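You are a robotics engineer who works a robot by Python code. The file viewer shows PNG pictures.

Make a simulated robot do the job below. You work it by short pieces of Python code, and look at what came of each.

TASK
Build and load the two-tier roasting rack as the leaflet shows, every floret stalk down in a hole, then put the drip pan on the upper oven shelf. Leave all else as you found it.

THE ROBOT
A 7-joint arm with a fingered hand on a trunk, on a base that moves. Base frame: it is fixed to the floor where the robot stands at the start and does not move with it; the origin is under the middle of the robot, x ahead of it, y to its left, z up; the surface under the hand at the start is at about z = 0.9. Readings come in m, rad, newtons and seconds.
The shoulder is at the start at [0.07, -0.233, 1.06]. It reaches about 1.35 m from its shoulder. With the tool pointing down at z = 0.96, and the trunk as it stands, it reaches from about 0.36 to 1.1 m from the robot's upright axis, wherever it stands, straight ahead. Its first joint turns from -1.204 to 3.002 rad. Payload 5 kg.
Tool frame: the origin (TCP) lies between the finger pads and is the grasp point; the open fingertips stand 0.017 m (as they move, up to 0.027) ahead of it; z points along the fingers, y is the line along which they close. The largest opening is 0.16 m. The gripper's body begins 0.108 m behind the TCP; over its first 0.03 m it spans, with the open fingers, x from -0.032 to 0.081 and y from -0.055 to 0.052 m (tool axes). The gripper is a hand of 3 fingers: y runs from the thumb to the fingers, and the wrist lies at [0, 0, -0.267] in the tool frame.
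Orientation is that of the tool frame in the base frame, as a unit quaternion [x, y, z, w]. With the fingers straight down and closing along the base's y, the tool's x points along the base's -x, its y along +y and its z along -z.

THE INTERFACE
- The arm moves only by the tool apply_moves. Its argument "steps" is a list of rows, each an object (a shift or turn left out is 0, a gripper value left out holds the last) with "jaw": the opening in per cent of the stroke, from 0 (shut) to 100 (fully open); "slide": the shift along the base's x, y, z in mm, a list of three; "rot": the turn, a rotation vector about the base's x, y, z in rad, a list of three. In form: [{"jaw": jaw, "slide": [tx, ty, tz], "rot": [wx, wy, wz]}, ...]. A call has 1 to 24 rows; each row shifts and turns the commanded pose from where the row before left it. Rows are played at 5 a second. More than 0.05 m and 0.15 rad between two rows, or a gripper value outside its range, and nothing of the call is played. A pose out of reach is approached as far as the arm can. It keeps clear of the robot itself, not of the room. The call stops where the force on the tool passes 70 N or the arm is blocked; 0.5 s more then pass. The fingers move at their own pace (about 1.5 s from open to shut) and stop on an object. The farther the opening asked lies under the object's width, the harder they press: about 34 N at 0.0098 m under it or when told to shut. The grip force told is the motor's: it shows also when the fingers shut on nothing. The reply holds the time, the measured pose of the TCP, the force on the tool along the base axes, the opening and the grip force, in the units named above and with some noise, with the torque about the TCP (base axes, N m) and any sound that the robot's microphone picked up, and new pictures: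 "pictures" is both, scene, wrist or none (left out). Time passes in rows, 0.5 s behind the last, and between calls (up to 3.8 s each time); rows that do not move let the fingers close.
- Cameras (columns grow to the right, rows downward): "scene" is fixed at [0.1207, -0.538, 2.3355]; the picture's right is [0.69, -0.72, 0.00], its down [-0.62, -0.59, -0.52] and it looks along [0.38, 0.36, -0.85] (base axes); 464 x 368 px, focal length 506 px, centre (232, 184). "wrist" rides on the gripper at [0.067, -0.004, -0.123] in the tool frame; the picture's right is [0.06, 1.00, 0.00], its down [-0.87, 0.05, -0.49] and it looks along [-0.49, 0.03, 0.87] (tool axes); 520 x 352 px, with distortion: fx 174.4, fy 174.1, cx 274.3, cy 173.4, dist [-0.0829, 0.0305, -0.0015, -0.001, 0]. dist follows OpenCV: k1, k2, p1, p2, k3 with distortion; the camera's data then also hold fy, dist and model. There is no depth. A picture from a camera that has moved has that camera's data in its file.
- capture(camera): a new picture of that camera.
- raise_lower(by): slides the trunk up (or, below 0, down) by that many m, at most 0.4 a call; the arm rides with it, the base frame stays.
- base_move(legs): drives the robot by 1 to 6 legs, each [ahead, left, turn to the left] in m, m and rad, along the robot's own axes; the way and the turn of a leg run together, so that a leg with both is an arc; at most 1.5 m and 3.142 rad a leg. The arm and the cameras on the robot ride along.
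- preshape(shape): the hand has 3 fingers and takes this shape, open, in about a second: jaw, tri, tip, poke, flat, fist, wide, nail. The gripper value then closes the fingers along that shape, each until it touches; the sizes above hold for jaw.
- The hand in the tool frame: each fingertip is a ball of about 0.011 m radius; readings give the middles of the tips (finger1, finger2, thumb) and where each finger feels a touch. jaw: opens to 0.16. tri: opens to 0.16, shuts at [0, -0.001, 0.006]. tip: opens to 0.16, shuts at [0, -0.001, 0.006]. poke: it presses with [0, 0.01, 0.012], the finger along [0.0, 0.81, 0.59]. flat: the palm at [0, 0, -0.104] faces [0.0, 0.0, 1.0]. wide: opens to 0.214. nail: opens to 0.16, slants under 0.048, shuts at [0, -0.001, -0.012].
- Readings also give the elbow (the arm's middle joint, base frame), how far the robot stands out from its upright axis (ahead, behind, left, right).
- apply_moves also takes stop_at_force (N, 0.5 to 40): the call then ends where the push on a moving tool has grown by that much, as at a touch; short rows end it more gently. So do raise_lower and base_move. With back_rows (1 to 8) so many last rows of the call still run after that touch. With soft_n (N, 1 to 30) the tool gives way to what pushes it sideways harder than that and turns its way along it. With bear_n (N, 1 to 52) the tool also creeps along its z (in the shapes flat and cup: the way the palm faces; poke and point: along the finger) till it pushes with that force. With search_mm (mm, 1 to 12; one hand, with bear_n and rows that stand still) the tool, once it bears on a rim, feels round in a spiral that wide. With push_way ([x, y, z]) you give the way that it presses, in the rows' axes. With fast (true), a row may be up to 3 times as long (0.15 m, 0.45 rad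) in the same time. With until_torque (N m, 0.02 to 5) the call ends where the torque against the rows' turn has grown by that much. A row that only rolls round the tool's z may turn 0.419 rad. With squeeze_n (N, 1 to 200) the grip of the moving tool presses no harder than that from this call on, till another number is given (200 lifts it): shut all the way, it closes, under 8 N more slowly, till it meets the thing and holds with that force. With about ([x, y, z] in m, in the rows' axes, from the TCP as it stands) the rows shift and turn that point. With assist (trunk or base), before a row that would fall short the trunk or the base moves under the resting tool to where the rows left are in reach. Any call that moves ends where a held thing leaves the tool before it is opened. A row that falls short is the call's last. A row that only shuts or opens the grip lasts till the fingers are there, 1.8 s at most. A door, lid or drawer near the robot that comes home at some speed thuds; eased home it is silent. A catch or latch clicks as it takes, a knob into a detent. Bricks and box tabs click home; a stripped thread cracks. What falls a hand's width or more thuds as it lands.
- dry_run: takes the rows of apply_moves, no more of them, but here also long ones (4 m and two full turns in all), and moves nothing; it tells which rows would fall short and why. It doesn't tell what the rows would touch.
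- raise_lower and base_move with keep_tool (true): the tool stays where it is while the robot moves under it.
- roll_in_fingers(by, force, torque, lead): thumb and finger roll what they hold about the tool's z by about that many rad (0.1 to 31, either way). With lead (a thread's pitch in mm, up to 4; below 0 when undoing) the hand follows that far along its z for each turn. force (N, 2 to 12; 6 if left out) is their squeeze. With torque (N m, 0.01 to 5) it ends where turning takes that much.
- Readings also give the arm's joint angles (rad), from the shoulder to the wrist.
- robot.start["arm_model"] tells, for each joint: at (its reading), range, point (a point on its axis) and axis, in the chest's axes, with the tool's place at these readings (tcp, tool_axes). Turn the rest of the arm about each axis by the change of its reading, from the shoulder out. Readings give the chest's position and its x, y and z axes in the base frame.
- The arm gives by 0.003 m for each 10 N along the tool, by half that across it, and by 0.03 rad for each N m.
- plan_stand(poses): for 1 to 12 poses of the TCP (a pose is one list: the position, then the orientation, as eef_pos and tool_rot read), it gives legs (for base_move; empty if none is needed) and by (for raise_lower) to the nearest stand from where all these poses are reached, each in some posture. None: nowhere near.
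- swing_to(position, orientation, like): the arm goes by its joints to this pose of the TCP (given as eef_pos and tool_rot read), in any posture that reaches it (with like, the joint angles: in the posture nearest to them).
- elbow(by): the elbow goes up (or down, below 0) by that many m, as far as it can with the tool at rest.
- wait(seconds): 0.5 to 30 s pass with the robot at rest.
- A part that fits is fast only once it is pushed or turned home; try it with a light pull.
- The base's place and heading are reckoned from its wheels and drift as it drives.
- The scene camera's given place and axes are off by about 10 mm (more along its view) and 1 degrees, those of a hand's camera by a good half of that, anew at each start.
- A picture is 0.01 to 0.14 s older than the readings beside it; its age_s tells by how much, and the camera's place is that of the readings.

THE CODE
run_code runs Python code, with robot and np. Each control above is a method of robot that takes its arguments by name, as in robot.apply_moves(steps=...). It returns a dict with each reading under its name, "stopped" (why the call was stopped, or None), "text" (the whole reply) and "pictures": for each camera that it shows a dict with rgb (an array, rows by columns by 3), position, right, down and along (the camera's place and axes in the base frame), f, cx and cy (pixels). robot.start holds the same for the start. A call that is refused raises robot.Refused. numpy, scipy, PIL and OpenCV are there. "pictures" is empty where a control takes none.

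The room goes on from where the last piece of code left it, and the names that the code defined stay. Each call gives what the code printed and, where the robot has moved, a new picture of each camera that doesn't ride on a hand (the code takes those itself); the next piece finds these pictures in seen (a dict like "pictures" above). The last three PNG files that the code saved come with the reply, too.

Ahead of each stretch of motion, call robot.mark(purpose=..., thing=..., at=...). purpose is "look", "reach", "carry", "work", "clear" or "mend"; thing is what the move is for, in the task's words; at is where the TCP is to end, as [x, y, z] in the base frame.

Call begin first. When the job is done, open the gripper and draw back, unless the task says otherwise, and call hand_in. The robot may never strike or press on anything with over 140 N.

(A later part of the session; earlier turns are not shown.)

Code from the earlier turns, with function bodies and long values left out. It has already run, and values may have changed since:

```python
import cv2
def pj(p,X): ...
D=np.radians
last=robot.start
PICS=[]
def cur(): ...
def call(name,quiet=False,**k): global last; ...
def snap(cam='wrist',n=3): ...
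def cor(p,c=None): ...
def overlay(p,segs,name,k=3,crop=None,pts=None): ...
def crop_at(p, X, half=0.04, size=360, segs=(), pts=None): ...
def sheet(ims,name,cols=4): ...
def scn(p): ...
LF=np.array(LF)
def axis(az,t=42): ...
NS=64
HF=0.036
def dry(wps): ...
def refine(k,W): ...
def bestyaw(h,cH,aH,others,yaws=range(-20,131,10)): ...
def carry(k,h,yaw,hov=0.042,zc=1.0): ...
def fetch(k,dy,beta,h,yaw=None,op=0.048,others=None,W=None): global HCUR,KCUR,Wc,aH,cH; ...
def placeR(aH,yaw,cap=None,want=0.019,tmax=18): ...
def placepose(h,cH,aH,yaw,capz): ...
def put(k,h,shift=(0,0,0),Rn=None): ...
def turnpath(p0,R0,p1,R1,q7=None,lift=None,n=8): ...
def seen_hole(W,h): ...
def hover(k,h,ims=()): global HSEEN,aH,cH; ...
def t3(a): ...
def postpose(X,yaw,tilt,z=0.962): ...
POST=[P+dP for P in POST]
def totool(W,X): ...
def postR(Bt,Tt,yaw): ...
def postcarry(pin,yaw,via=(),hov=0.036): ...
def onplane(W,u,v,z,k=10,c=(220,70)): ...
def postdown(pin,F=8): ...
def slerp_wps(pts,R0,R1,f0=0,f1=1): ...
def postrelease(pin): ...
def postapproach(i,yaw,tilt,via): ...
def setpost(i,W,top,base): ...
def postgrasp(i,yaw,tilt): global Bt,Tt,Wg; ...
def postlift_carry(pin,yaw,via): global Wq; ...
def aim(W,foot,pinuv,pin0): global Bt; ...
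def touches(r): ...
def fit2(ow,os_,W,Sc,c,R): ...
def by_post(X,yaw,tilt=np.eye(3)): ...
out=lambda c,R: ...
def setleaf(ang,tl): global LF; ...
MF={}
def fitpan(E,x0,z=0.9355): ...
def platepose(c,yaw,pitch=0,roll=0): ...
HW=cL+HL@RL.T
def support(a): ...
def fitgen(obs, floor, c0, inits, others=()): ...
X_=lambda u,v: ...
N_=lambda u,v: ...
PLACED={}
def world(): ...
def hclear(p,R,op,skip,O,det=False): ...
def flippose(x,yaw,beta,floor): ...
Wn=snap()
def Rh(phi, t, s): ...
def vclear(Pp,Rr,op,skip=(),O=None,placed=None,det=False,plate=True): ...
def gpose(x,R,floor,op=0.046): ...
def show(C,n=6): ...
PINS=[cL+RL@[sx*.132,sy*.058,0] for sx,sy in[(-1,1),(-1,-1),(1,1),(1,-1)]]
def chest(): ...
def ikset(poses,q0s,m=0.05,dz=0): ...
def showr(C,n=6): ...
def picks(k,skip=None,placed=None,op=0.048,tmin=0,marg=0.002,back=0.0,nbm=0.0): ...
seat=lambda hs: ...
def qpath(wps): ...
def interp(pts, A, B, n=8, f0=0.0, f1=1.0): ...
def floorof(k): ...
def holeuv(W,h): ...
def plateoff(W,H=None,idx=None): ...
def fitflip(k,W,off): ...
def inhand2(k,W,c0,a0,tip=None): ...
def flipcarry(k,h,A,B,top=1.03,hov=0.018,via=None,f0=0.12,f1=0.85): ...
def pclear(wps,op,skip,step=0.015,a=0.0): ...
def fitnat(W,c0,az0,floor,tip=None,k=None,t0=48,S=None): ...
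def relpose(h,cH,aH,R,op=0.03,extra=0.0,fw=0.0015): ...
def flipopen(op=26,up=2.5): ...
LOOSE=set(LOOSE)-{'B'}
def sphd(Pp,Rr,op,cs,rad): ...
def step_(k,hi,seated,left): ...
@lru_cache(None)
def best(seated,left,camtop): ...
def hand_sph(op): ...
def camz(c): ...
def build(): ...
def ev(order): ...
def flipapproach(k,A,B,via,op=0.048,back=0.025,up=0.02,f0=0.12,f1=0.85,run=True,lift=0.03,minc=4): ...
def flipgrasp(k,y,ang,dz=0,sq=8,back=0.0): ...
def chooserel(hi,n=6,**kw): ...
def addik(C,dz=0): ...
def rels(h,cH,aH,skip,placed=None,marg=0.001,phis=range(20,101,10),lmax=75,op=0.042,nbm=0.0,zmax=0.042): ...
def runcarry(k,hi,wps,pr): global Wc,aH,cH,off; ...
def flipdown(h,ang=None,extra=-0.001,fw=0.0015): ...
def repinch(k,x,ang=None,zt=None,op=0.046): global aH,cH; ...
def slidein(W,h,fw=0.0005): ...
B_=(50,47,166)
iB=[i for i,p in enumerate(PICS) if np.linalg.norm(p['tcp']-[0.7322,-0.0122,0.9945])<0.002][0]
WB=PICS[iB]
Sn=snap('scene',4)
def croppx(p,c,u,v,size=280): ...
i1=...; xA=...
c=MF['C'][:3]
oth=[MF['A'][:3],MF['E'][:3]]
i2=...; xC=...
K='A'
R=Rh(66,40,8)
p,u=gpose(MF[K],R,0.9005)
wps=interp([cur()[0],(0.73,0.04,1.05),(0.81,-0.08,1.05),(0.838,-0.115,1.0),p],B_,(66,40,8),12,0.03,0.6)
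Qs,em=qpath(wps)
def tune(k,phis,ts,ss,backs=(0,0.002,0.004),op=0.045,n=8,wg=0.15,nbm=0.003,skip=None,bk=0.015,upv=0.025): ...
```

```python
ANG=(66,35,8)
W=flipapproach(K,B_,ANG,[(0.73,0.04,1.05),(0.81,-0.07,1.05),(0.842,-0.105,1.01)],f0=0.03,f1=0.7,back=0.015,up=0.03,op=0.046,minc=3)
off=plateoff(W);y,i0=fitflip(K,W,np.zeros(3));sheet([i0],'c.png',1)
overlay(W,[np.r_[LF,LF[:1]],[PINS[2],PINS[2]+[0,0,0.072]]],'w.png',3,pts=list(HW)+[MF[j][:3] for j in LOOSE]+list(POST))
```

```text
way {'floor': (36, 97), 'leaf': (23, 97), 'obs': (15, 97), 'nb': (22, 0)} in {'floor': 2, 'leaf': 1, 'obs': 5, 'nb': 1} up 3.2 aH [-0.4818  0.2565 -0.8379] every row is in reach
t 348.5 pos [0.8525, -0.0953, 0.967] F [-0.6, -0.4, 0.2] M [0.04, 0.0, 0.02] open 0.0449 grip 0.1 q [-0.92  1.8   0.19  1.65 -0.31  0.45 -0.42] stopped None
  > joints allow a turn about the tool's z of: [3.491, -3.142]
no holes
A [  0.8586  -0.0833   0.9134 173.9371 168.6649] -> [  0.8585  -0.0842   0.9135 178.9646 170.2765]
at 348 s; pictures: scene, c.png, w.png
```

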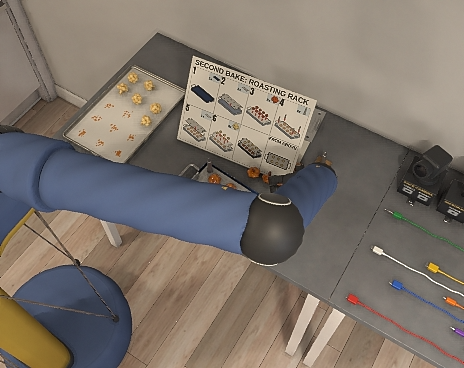

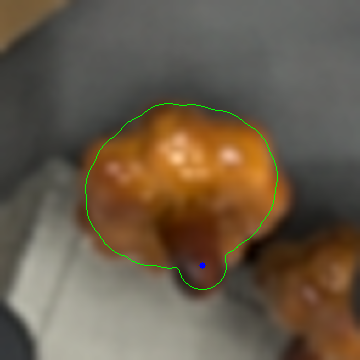

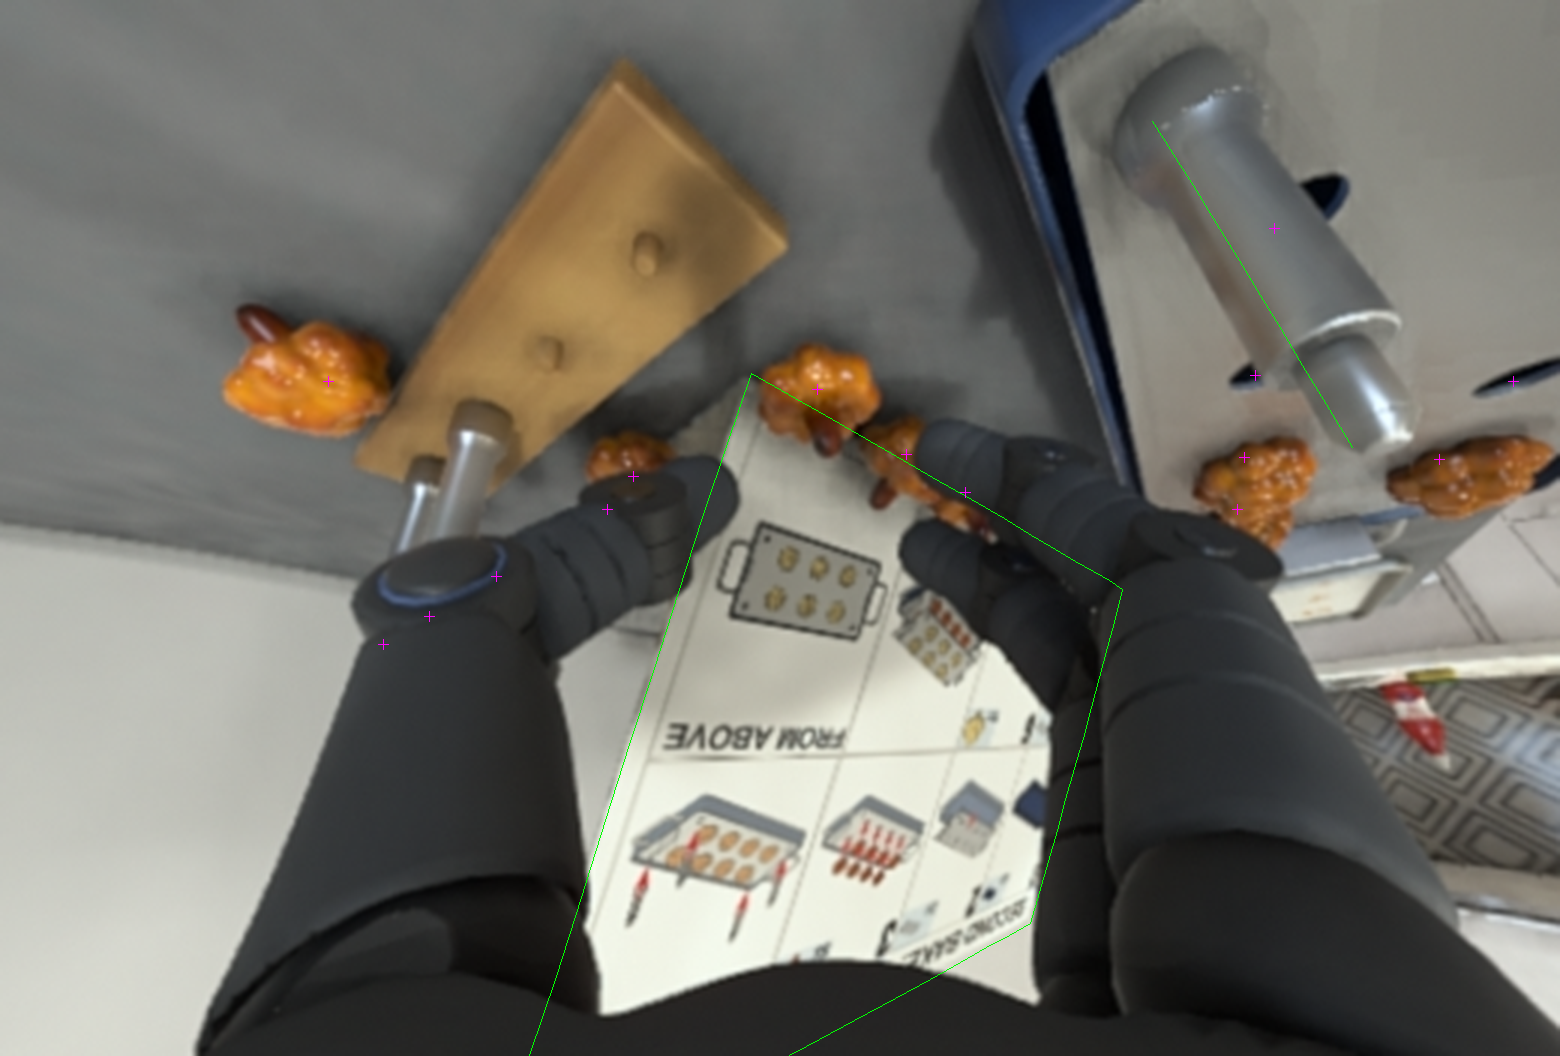

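```python
ANG=(65,38,8);MF[K]=y
Wa,c0,a0=flipgrasp(K,y,ANG,back=0.0035)
cH,aH,i1=inhand2(K,Wa,c0,a0);sheet([cv2.resize(i1,(600,600)),overlay(Wa,[],None,5,(215,90,335,210))],'p.png',2)
Rl=chooserel(5,6,nbm=0.003);Rl=chooserel(3,4,nbm=0.003)
```

```text
err [-0.0019  0.0009 -0.0011] F [0.5, 0.2, 0.7] [[0.0201, 0.0329, 0.0185], None, None]
t 351.9 pos [0.8556, -0.0904, 0.9259] F [-0.6, -0.1, 2.1] M [0.05, -0.01, 0.01] open 0.0236 grip 6.0 q [-1.11  1.85  0.22  1.6  -0.09  0.47 -0.35] stopped None
  > touch: [[0.0104, 0.0205, 0.0079], [-0.0106, 0.019, 0.0129], [-0.0009, -0.0131, 0.0078]]
  > joints allow a turn about the tool's z of: [3.316, -2.967]
[[0.0153, 0.0271, 0.0057], [-0.0148, 0.0215, 0.0071], [0.0001, -0.0222, 0.0049]]
in hand [0.0047 0.0014 0.0077] [-0.5583  0.3344 -0.7592] gamma -144 was [ 0.0022 -0.0003  0.0075] [-0.5257  0.2327 -0.8183]
hole 5
   70 81 172 lam 68 z 29.0 {'floor': 3, 'leaf': 159, 'obs': 4, 'nb': 11} [ 1.2   1.45 -2.51  1.74  0.86  0.77  2.54]
   70 78 172 lam 70 z 28.8 {'floor': 3, 'leaf': 159, 'obs': 5, 'nb': 11} [ 1.27  1.49 -2.51  1.78  0.71  0.75  2.47]
   80 78 172 lam 70 z 28.8 {'floor': 3, 'leaf': 157, 'obs': 5, 'nb': 12} [ 1.33  1.47 -2.51  1.72  0.58  0.92  2.42]
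   80 81 172 lam 68 z 29.0 {'floor': 3, 'leaf': 157, 'obs': 2, 'nb': 12} [ 1.24  1.43 -2.49  1.67  0.75  0.94  2.51]
   70 75 168 lam 75 z 27.0 {'floor': 3, 'leaf': 159, 'obs': 1, 'nb': 11} [ 1.32  1.53 -2.51  1.82  0.57  0.73  2.33]
   70 78 176 lam 69 z 30.3 {'floor': 2, 'leaf': 159, 'obs': 9, 'nb': 12} [ 1.27  1.49 -2.52  1.78  0.7   0.75  2.53]
hole 3
   40 84 172 lam 65 z 29.1 {'floor': 3, 'leaf': 173, 'obs': 3, 'nb': 47} [ 0.97  1.4  -2.51  1.8   1.31  0.29  2.63]
   50 84 172 lam 65 z 29.1 {'floor': 3, 'leaf': 171, 'obs': 3, 'nb': 50} [ 1.02  1.42 -2.51  1.73  1.24  0.48  2.68]
   30 78 172 lam 70 z 28.8 {'floor': 3, 'leaf': 177, 'obs': 7, 'nb': 44} [ 1.    1.45 -2.51  1.94  1.23  0.08  2.53]
   30 81 172 lam 68 z 29.0 {'floor': 3, 'leaf': 176, 'obs': 5, 'nb': 44} [ 0.95  1.41 -2.5   1.91  1.33  0.09  2.55]
at 352 s; pictures: scene, p.png
```

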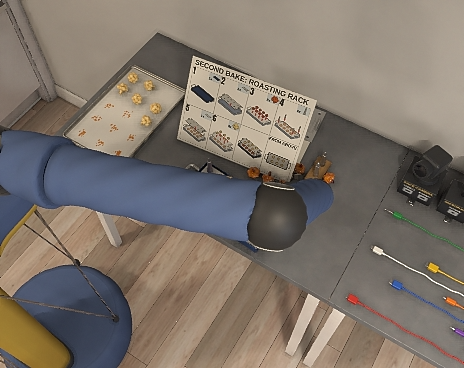

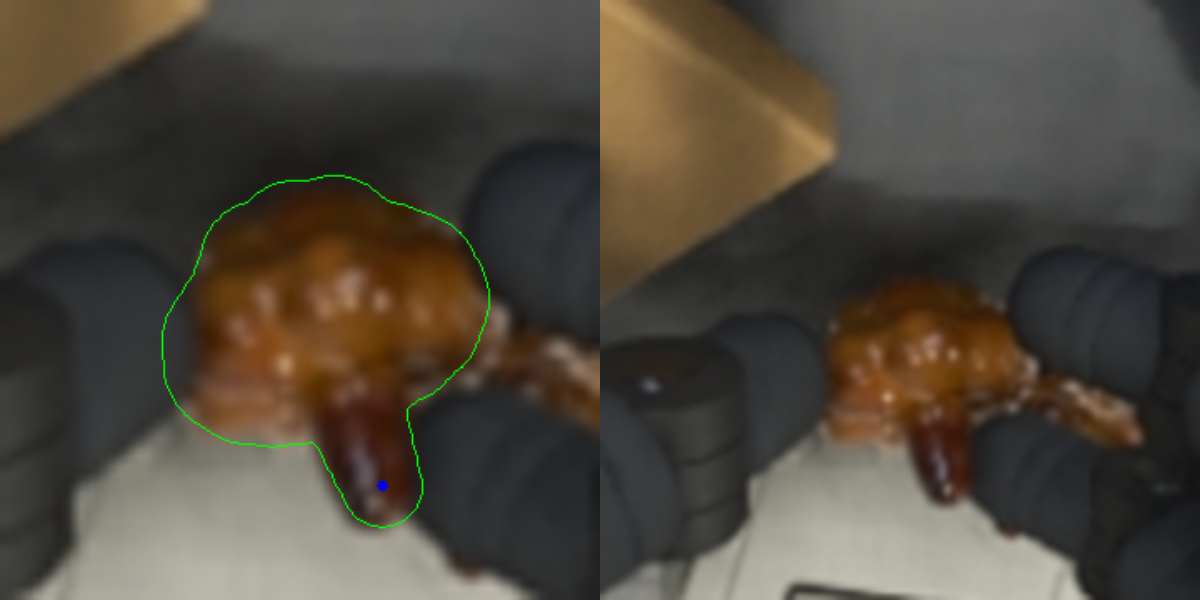

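```python
def flipcarry(k,h,A,B,via,hov=0.018,f0=0.12,f1=0.85,first=(0,0,0.03),bk=0.008):
    R=Rh(*B);p,lam,z=relpose(h,cH,aH,R,0.042);p0,R0=cur();p1=p0+np.array(first)-R0[:,2]*bk
    wps=[(p1,R0)]+interp([p1]+[np.array(v) for v in via]+[p+[0,0,hov]],A,B,12,f0,f1)
    pc=pclear(wps,0.028,k,a=0.08);Qs,em=qpath(wps);t=dry(wps+[(p,R)]);print(pc,'ik',round(em,4),np.round(Qs[-1],2),'lam',round(lam),t)
    print({q:round(v[0]*1000) for q,v in vclear(p[None],R[None],0.042,k).items()})
    return wps,p
B_=(62,82,173)
wps,pr=flipcarry(K,HW[5],ANG,B_,[(0.84,-0.10,1.01),(0.79,-0.06,1.065),(0.70,0.0,1.045)],f0=0.2,f1=0.9)
```

```text
{'floor': (20, 97), 'leaf': (29, 0), 'obs': (11, 0), 'nb': (15, 97)} ik 0.0 [ 0.03  1.52 -1.26  1.83  0.77  0.68  2.5 ] lam 66 every row is in reach
{'floor': 2, 'leaf': 159, 'obs': 2, 'nb': 5}
at 352 s; pictures: scene
```

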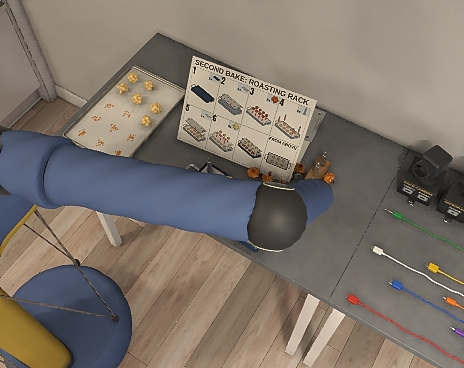

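```python
runcarry(K,5,wps,pr)
```

```text
t 358.6 pos [0.6433, 0.0288, 0.9753] F [0.1, 0.2, -0.3] M [0.01, -0.01, -0.01] open 0.0236 grip 4.8 q [-0.57  0.61  0.56  1.79 -1.11  0.58  1.72] stopped None
  > touch: [[0.0103, 0.0202, 0.0076], [-0.0106, 0.0176, 0.0127], [0.0004, -0.0143, 0.0092]]
  > joints allow a turn about the tool's z of: [1.396, -5.411]
[[0.0151, 0.0272, 0.0067], [-0.0148, 0.0215, 0.0071], [0.0003, -0.0226, 0.0047]]
holes [3, 5] offset mm [ 0.3 -0.   0.1] res px 0.2
in hand [0.0052 0.0014 0.0076] [-0.5871  0.3092 -0.7482] gamma -142 was [0.0047 0.0014 0.0075] [-0.5583  0.3344 -0.7592]
at 359 s; pictures: scene, p.png, w.png
```

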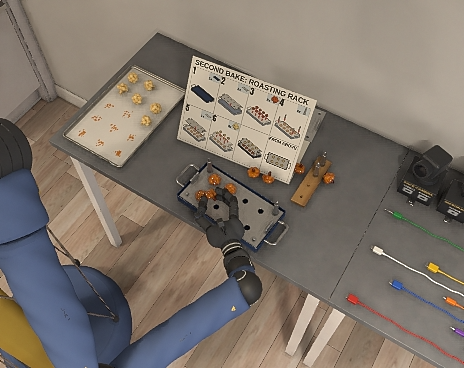

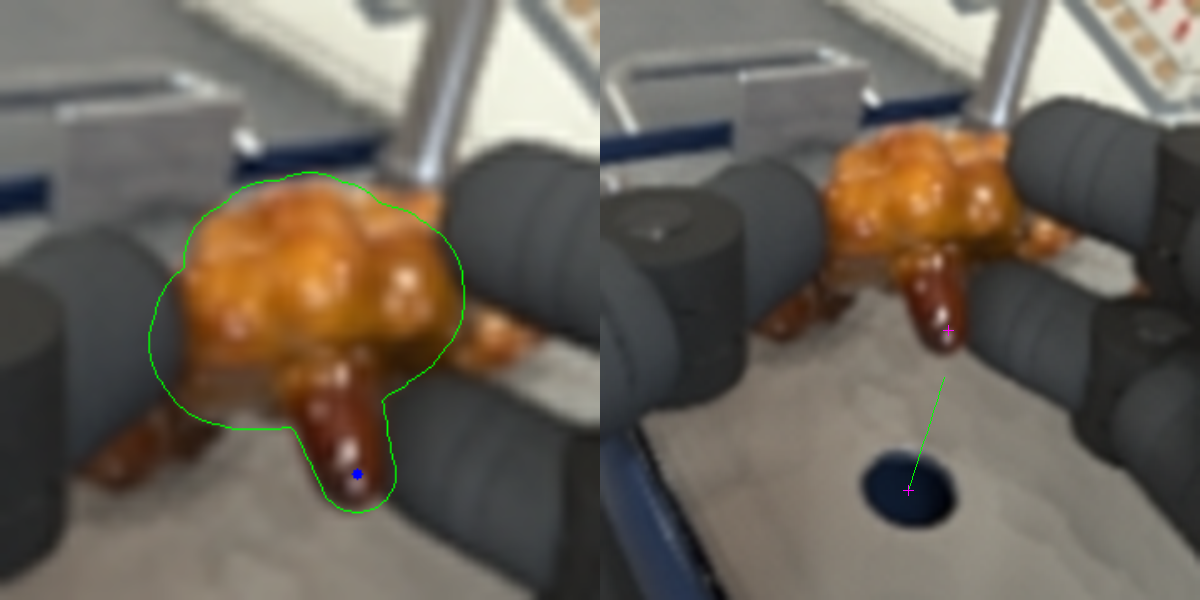

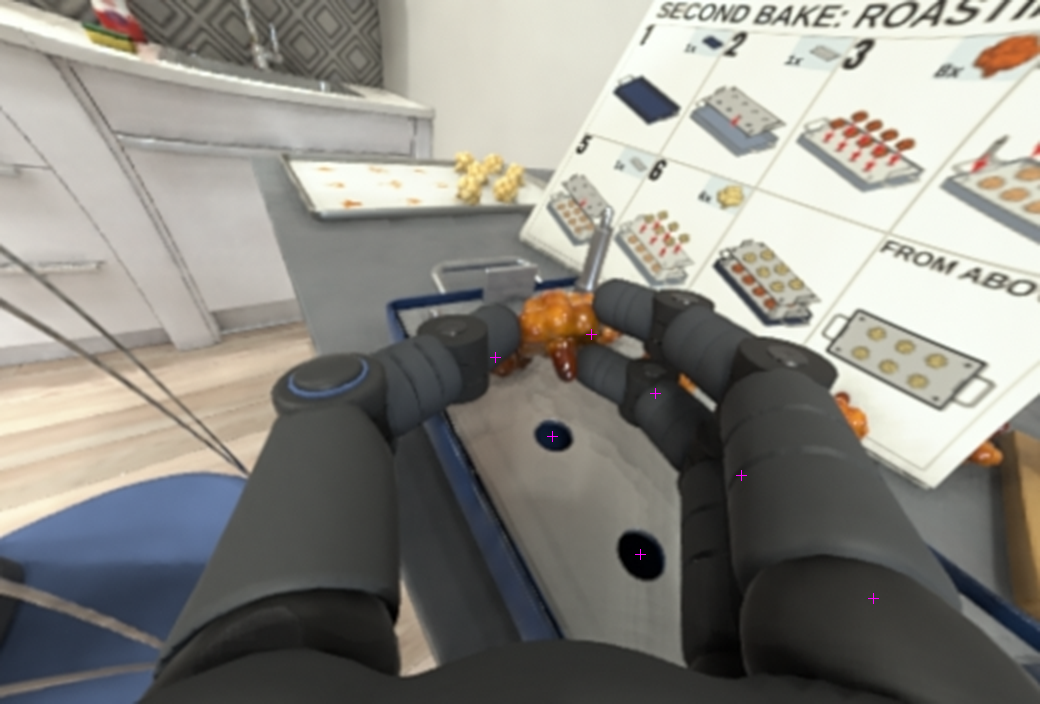

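```python
print(last['elbow'])
W,im=flipdown(HW[5]+off*[1,1,0],None,-0.0005,fw=-0.0015)
W,im2=flipopen(op=27,up=1.5);sheet([im,im2],'p.png',2)
```

```text
[0.0574, -0.1914, 1.1203]
lam 64 z 29.3 left [-0.0005 -0.0012 -0.0005] [-0.2, -0.4, -0.2] None
tip [-0.0006 -0.0027  0.0189] lam 64.16737085810081
t 362.5 pos [0.6437, 0.0242, 0.9565] F [0.3, 0.5, 0.0] M [0.03, 0.02, 0.0] open 0.0413 grip 0.1 q [-0.56  0.61  0.54  1.75 -1.1   0.59  1.69] stopped None
  > joints allow a turn about the tool's z of: [1.396, -5.411]
[[0.015, 0.0315, 0.0065], [-0.0147, 0.033, 0.0069], [-0.0005, -0.0326, 0.005]]
at 363 s; pictures: scene, p.png
```

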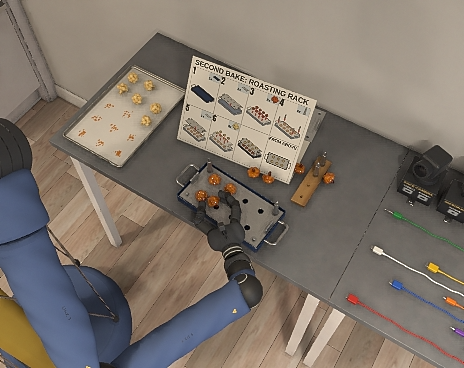

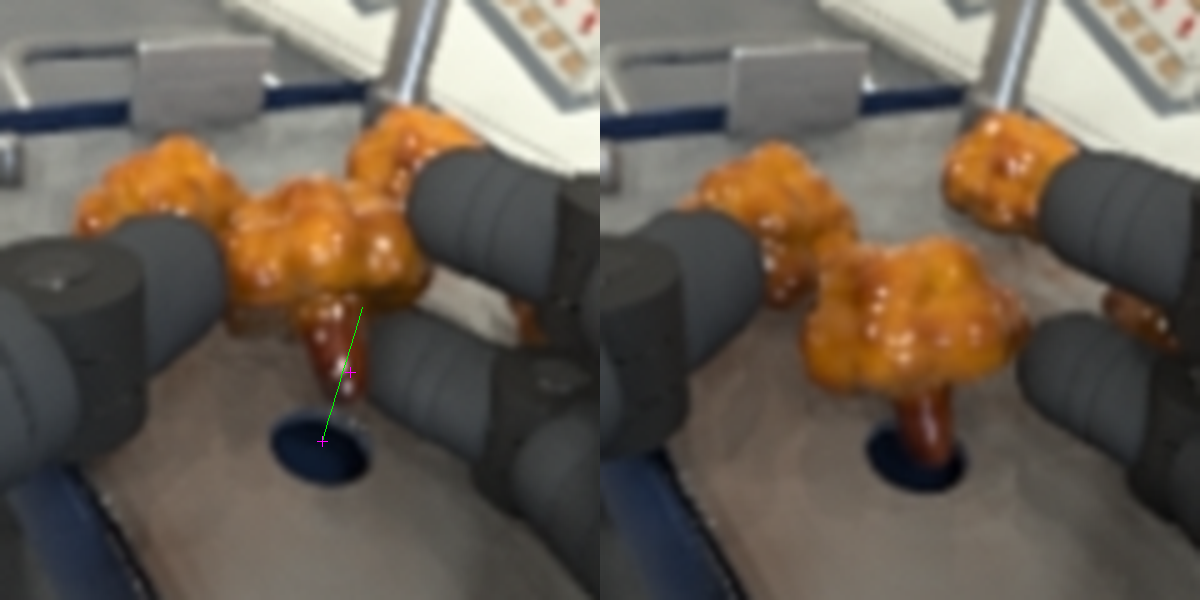

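```python
r=call('wait',seconds=0.5)
W=snap();im3=overlay(W,[],None,5,(215,110,335,230));sheet([im2,im3],'p.png',2)
x,i3=fitnat(W,HW[5]+[0.002,0.012,0.017],-95,0.929,None,K,t0=40);sheet([i3],'c.png',1)
```

```text
t 363.1 pos [0.6436, 0.0242, 0.9565] F [-0.2, 0.0, -0.4] M [-0.01, 0.02, 0.01] open 0.0413 grip 0.1 q [-0.56  0.61  0.54  1.75 -1.1   0.59  1.69] stopped None
  > mean force: [0.01, 0.16, 0.04]
fit [  0.6505   0.0283   0.9482 -86.3618  40.5863] tip [0.6515 0.0134 0.9307]
at 363 s; pictures: scene, p.png, c.png
```

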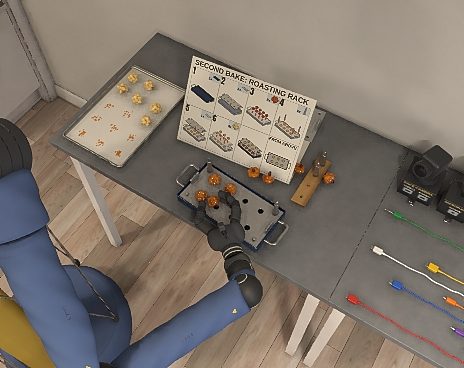

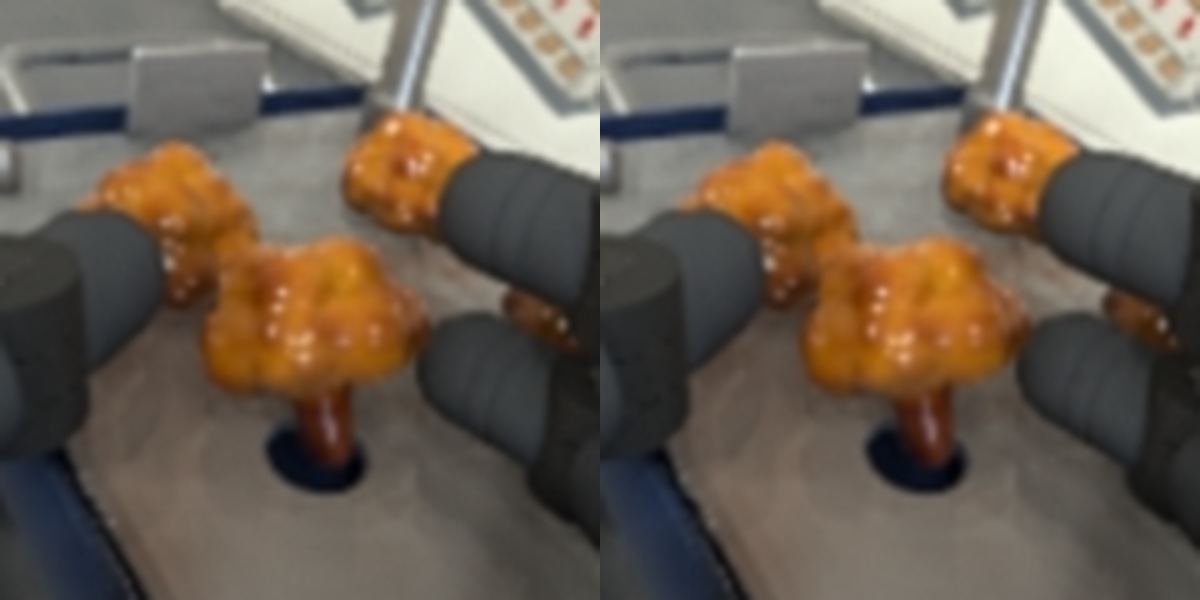

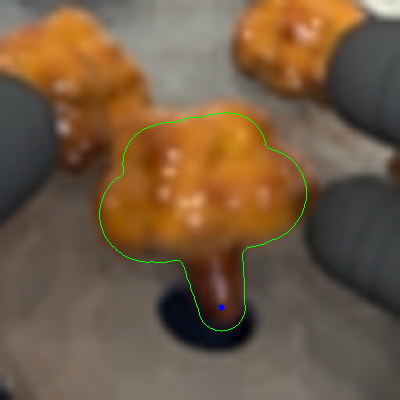

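```python
p,R=cur();robot.mark(purpose='mend',thing='glazed floret',at=[float(v) for v in p+[-0.004,0,0]])
r=call('apply_moves',steps=[{'slide':[-2,0.3,-1]},{'slide':[-2.5,0.3,0]},{'slide':[0,0,0]},{'slide':[3,-1,1.5],'jaw':28},{'jaw':28}])
W=snap();im3=overlay(W,[],None,5,(215,110,335,230));sheet([im2,im3],'p.png',2)
```

```text
t 364.3 pos [0.6401, 0.0234, 0.9563] F [0.3, 0.0, 0.0] M [0.0, 0.0, 0.0] open 0.0441 grip 0.1 q [-0.57  0.61  0.55  1.76 -1.1   0.6   1.69] stopped None
  > joints allow a turn about the tool's z of: [1.396, -5.411]
at 364 s; pictures: scene, p.png
```

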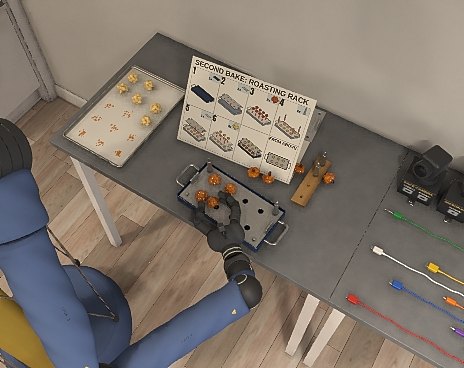

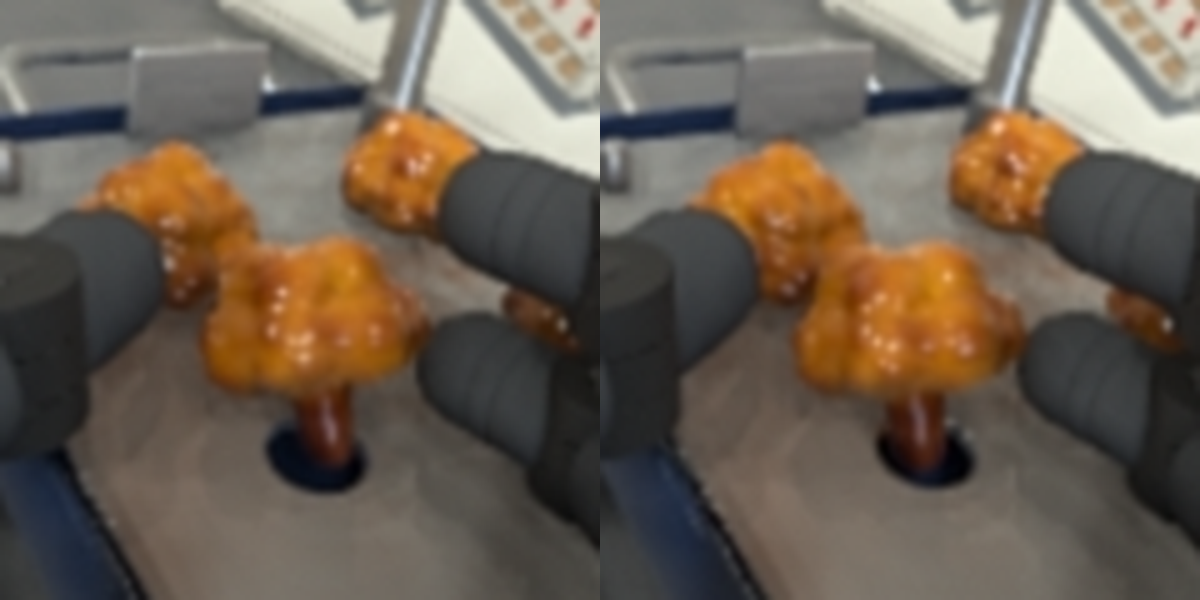

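```python
p,R=cur();robot.mark(purpose='clear',thing='glazed floret',at=[float(v) for v in p+[0.006,-0.003,0]])
r=call('apply_moves',steps=[{'slide':[3.5,-1.5,0],'jaw':31},{'slide':[3,-1.5,0]},{'jaw':31}])
W=snap();im4=overlay(W,[],None,5,(215,110,335,230));sheet([im3,im4],'p.png',2)
```

```text
t 365.2 pos [0.6493, 0.0202, 0.9564] F [0.4, 0.1, -0.1] M [0.04, 0.02, -0.01] open 0.0478 grip 0.0 q [-0.56  0.62  0.54  1.74 -1.1   0.6   1.69] stopped None
  > joints allow a turn about the tool's z of: [1.396, -5.411]
at 365 s; pictures: scene, p.png
```

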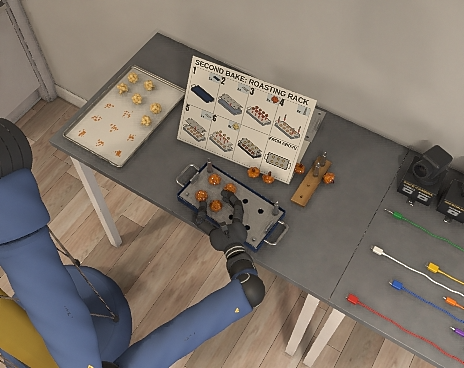

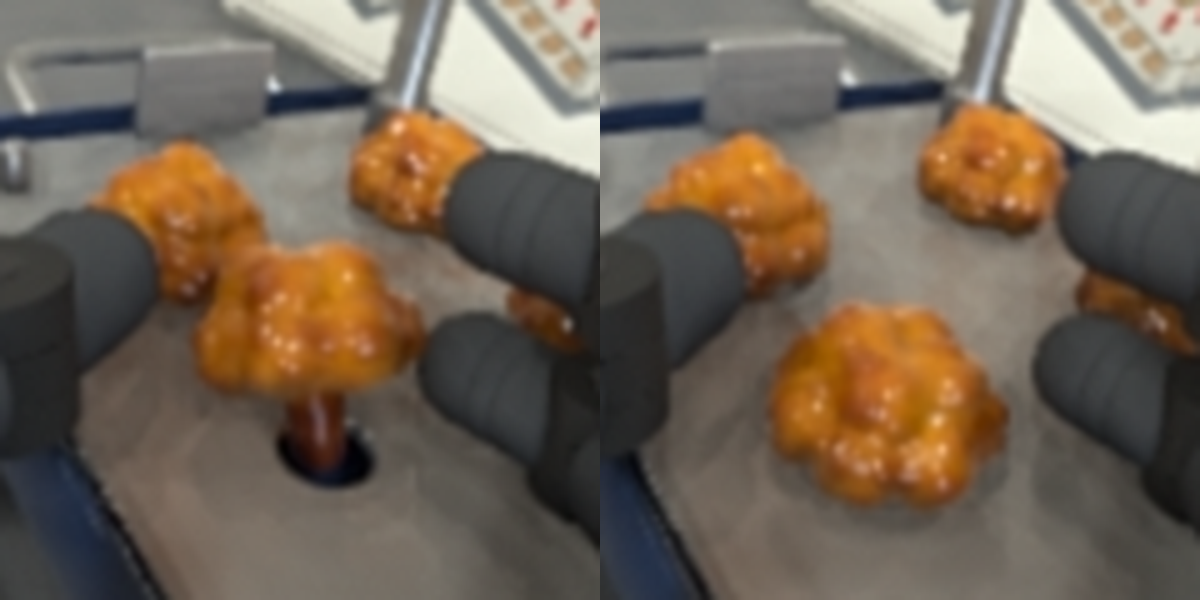

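```python
LOOSE.discard('A');PLACED['A']=HW[5]+[0,0,0.008]
K='C';tune('C',range(10,61,4),range(20,46,5),(0,4,8),n=5,wg=0.1)
for hi in (0,2,1):
    PLACED['C']=HW[hi]+[0,0,0.008];print('C in',hi);tune('E',range(-10,61,5),range(30,56,3),(0,4,8),n=3,wg=0.3,skip=['E','C'])
del PLACED['C']
```

```text
(30, 35, 8, 0) up 1.7 g -85 ay 0.04 {'floor': 2, 'leaf': 6, 'obs': 13, 'nb': -1}
(34, 40, 8, 0) up 2.4 g -80 ay -0.02 {'floor': 2, 'leaf': 4, 'obs': 2, 'nb': 0}
(30, 40, 4, 0) up 3.9 g -80 ay -0.03 {'floor': 2, 'leaf': 5, 'obs': 5, 'nb': -1}
(26, 40, 4, 0.002) up 3.9 g -80 ay 0.03 {'floor': 2, 'leaf': 9, 'obs': 5, 'nb': 0}
(26, 35, 4, 0) up 3.1 g -85 ay 0.03 {'floor': 2, 'leaf': 7, 'obs': 14, 'nb': -1}
C in 0
(15, 48, 4, 0) up 6.7 g -141 ay 0.16 {'floor': 2, 'leaf': 6, 'obs': 5, 'nb': 3}
(15, 48, 8, 0.002) up 4.9 g -142 ay 0.20 {'floor': 2, 'leaf': 6, 'obs': 6, 'nb': 3}
(20, 45, 8, 0) up 4.5 g -144 ay 0.21 {'floor': 2, 'leaf': 5, 'obs': 6, 'nb': 7}
C in 2
(15, 48, 8, 0.002) up 4.9 g -142 ay 0.20 {'floor': 2, 'leaf': 6, 'obs': 6, 'nb': 3}
(10, 48, 0, 0) up 8.4 g -141 ay 0.10 {'floor': 2, 'leaf': 4, 'obs': 5, 'nb': 1}
(15, 48, 8, 0) up 4.9 g -142 ay 0.20 {'floor': 2, 'leaf': 4, 'obs': 7, 'nb': 1}
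C in 1
(15, 48, 4, 0) up 6.7 g -141 ay 0.16 {'floor': 2, 'leaf': 6, 'obs': 5, 'nb': 3}
(15, 48, 8, 0.002) up 4.9 g -142 ay 0.20 {'floor': 2, 'leaf': 6, 'obs': 6, 'nb': 3}
(20, 45, 8, 0) up 4.5 g -144 ay 0.21 {'floor': 2, 'leaf': 5, 'obs': 6, 'nb': 7}
at 365 s; pictures: none, as the robot has not moved
```

```python
ANG=(29,33,6)
W=flipapproach(K,B_,ANG,[(0.68,0.0,1.04),(0.77,-0.03,1.045),(0.82,-0.04,1.0)],f0=0.03,f1=0.75,back=0.015,up=0.03,op=0.045,minc=5)
off=plateoff(W);y,i0=fitflip(K,W,np.zeros(3));yE,iE=fitflip('E',W,np.zeros(3));sheet([i0,iE],'c.png',2)
overlay(W,[np.r_[LF,LF[:1]],[PINS[2],PINS[2]+[0,0,0.072]]],'w.png',3,pts=list(HW)+[MF[j][:3] for j in LOOSE]+list(POST))
```

```text
way {'floor': (40, 0), 'leaf': (33, 97), 'obs': (26, 97), 'nb': (25, 97)} in {'floor': 2, 'leaf': 6, 'obs': 15, 'nb': -2} up 2.1 aH [-0.9982  0.0241  0.0554] every row is in reach
t 371.5 pos [0.8379, -0.0385, 0.9662] F [-1.0, 0.5, 0.2] M [0.05, 0.0, -0.02] open 0.0461 grip 0.1 q [-0.26  1.38 -0.11  1.94 -0.68 -0.27 -0.06] stopped None
  > joints allow a turn about the tool's z of: [3.316, -2.967]
no holes
C [  0.8447  -0.0319   0.9165  23.6919 119.7072] -> [  0.8428  -0.0314   0.9165  24.8221 117.6975]
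E [  0.8326   0.0205   0.9135 158.815  169.0599] -> [  0.8303   0.0198   0.9134 173.7631 169.5808]
at 371 s; pictures: scene, c.png, w.png
```

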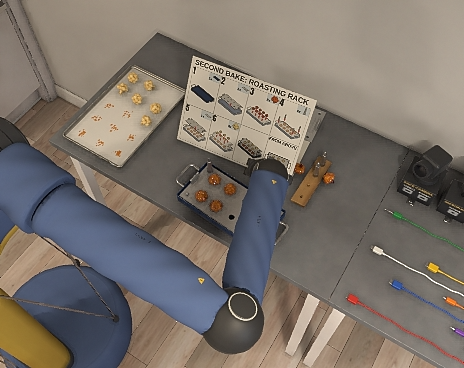

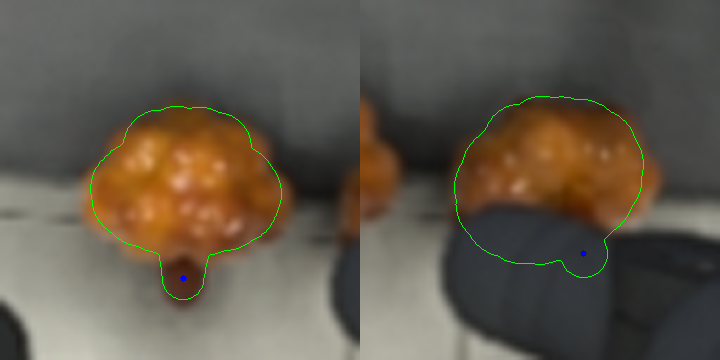

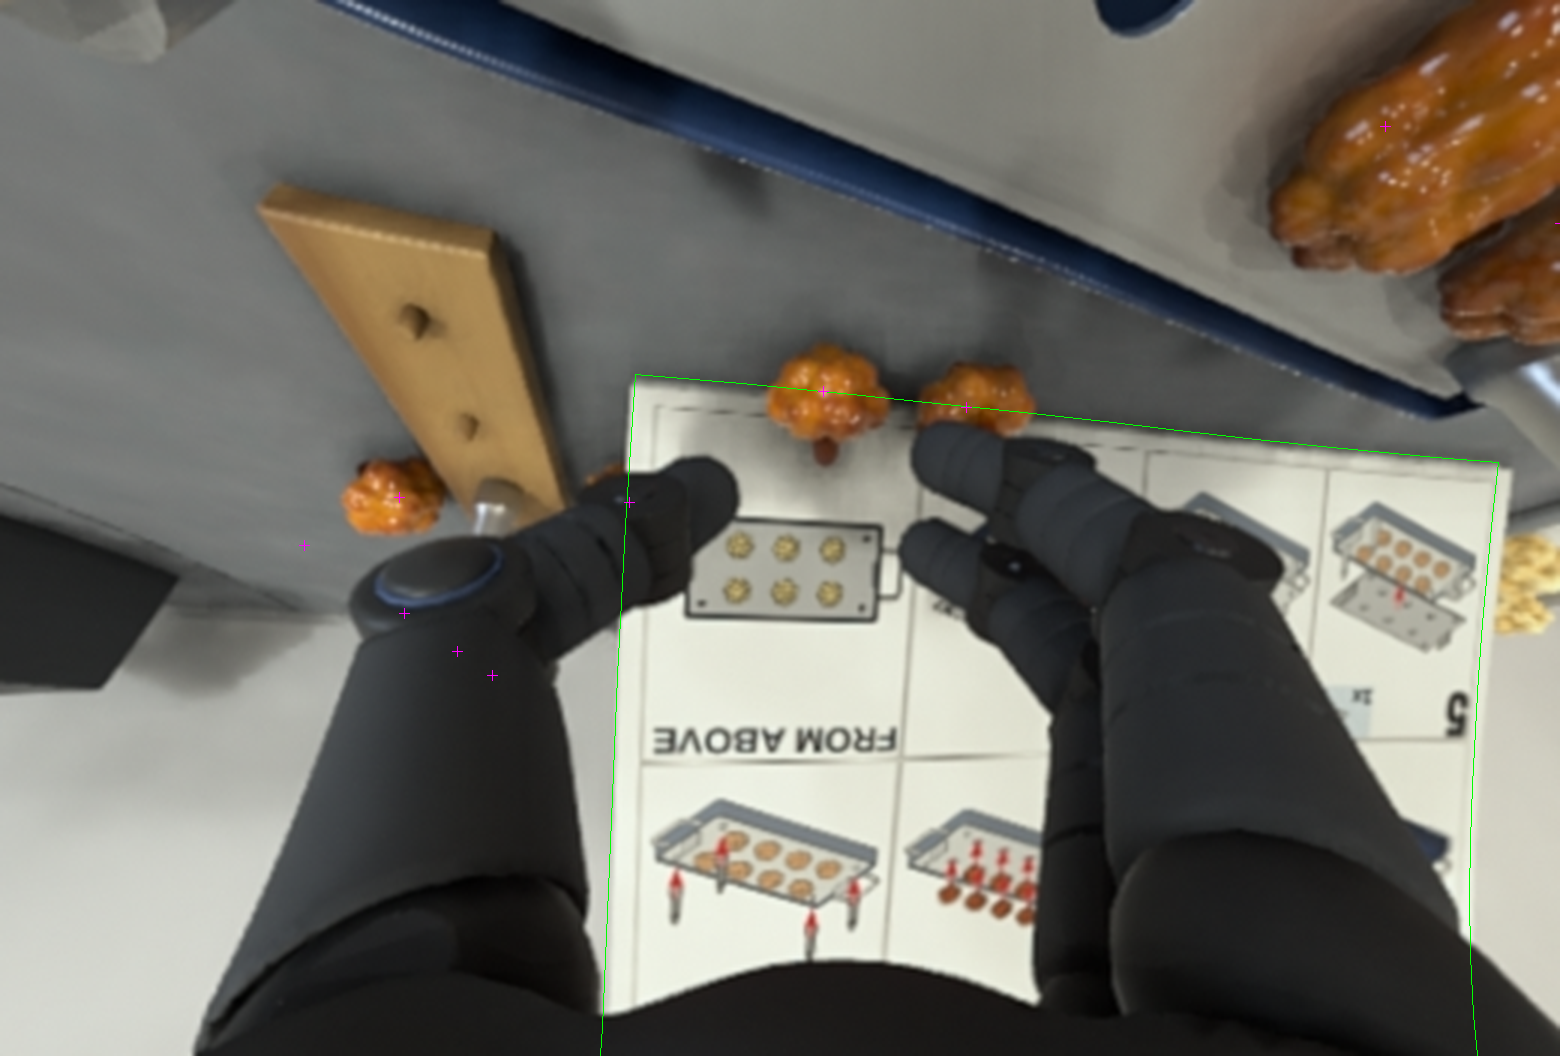

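```python
y2=y.copy();y2[:2]+=0.004*np.array([np.sin(D(29)),-np.cos(D(29))]);MF[K]=y;ANG=(27,33,5)
Wa,c0,a0=flipgrasp(K,y2,ANG,back=0.0)
cH,aH,i1=inhand2(K,Wa,c0,a0);sheet([cv2.resize(i1,(600,600)),overlay(Wa,[],None,5,(215,90,335,210))],'p.png',2)
Rl=chooserel(2,6,nbm=0.0,op=0.046);Rl=chooserel(0,4,nbm=0.0,op=0.046)
```

```text
err [ 0.001  -0.001  -0.0014] F [-0.4, -0.2, 1.2] None
t 374.7 pos [0.8444, -0.0358, 0.9281] F [0.3, 0.2, -0.5] M [0.01, 0.01, 0.0] open 0.0264 grip 5.3 q [-0.18  1.29 -0.18  1.89 -0.69 -0.31 -0.13] stopped None
  > touch: [[0.0098, 0.019, 0.0067], [-0.0072, 0.0187, 0.0049], [-0.0001, -0.0169, 0.0065]]
  > joints allow a turn about the tool's z of: [3.491, -2.967]
[[0.0153, 0.0262, 0.006], [-0.0143, 0.0213, 0.0058], [0.0, -0.0262, 0.0047]]
in hand [0.0051 0.0032 0.0073] [-0.9892  0.0742  0.1264] gamma -83 was [0.0059 0.0001 0.0075] [-0.9941  0.0492  0.0969]
hole 2
   50 70 168 lam 20 z 26.6 {'floor': 3, 'leaf': 114, 'obs': 13, 'nb': 8} [ 1.36  1.57 -2.51  1.82  0.62  0.42  2.49]
   50 65 168 lam 24 z 25.9 {'floor': 3, 'leaf': 114, 'obs': 13, 'nb': 9} [ 1.48  1.63 -2.52  1.87  0.41  0.38  2.43]
   50 75 168 lam 18 z 27.1 {'floor': 3, 'leaf': 115, 'obs': 6, 'nb': 8} [ 1.24  1.51 -2.5   1.76  0.84  0.45  2.56]
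   50 60 168 lam 27 z 25.2 {'floor': 3, 'leaf': 113, 'obs': 13, 'nb': 9} [ 1.58  1.69 -2.52  1.91  0.21  0.32  2.38]
   60 60 168 lam 27 z 25.2 {'floor': 3, 'leaf': 109, 'obs': 8, 'nb': 15} [ 1.63  1.66 -2.52  1.83  0.09  0.5   2.3 ]
   60 65 168 lam 24 z 25.9 {'floor': 3, 'leaf': 110, 'obs': 7, 'nb': 15} [ 1.53  1.62 -2.52  1.79  0.3   0.57  2.37]
hole 0
   100 50 168 lam 36 z 23.5 {'floor': 3, 'leaf': 108, 'obs': 4, 'nb': 73} [ 1.59  1.43 -2.28  1.48 -0.75  0.92  1.54]
   100 55 168 lam 32 z 24.4 {'floor': 3, 'leaf': 107, 'obs': 3, 'nb': 77} [ 1.52  1.41 -2.25  1.43 -0.7   1.04  1.53]
   100 50 172 lam 35 z 24.6 {'floor': 2, 'leaf': 106, 'obs': 6, 'nb': 75} [ 1.58  1.43 -2.27  1.48 -0.76  0.92  1.6 ]
   100 45 168 lam 40 z 22.5 {'floor': 3, 'leaf': 108, 'obs': 3, 'nb': 70} [ 1.64  1.45 -2.29  1.53 -0.8   0.81  1.54]
at 375 s; pictures: scene, p.png
```

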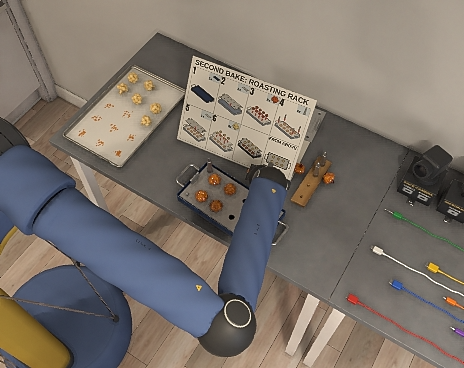

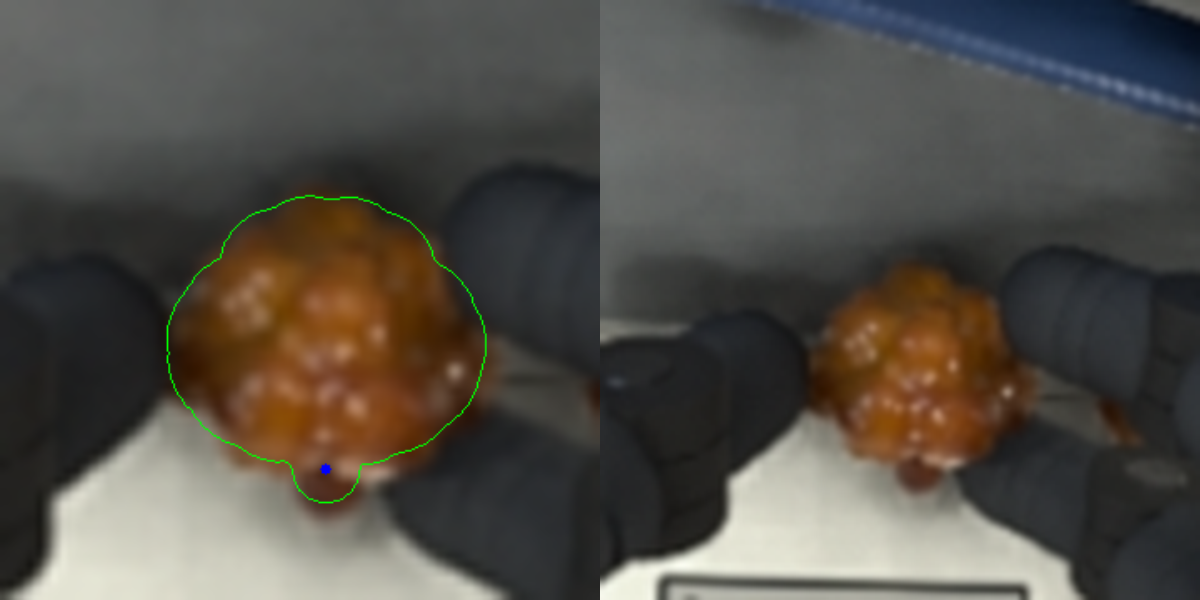

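```python
B_=(53,65,170)
wps,pr=flipcarry(K,HW[2],ANG,B_,[(0.815,-0.035,1.0),(0.78,-0.02,1.045),(0.74,-0.025,1.03)],f0=0.15,f1=0.88)
pc=pclear(wps,0.028,K,a=0.08);assert min(v[0] for v in pc.values())>8
runcarry(K,2,wps,pr)
```

```text
{'floor': (19, 97), 'leaf': (35, 0), 'obs': (13, 94), 'nb': (20, 97)} ik 0.0 [ 0.11  1.64 -1.19  1.87  0.48  0.42  2.5 ] lam 22 every row is in reach
{'floor': 2, 'leaf': 113, 'obs': 11, 'nb': 12}
t 380.1 pos [0.7196, -0.0351, 0.9723] F [0.2, 0.5, -0.7] M [-0.04, 0.02, 0.0] open 0.0267 grip 5.6 q [-0.58  0.76  0.57  1.84 -0.96  0.3   1.92] stopped None
  > touch: [[0.0096, 0.0185, 0.0072], [-0.0067, 0.019, 0.0052], [-0.0004, -0.0153, 0.0065]]
  > joints allow a turn about the tool's z of: [1.222, -5.236]
[[0.0153, 0.0262, 0.006], [-0.015, 0.0207, 0.0057], [-0.0005, -0.0251, 0.0053]]
holes [0, 1, 2, 3] offset mm [-1.3  0.3 -0.5] res px 0.5
in hand [0.0044 0.0032 0.0072] [-0.9909  0.0473  0.1264] gamma -83 was [0.0051 0.0032 0.0073] [-0.9892  0.0742  0.1264]
at 380 s; pictures: scene, p.png, w.png
```

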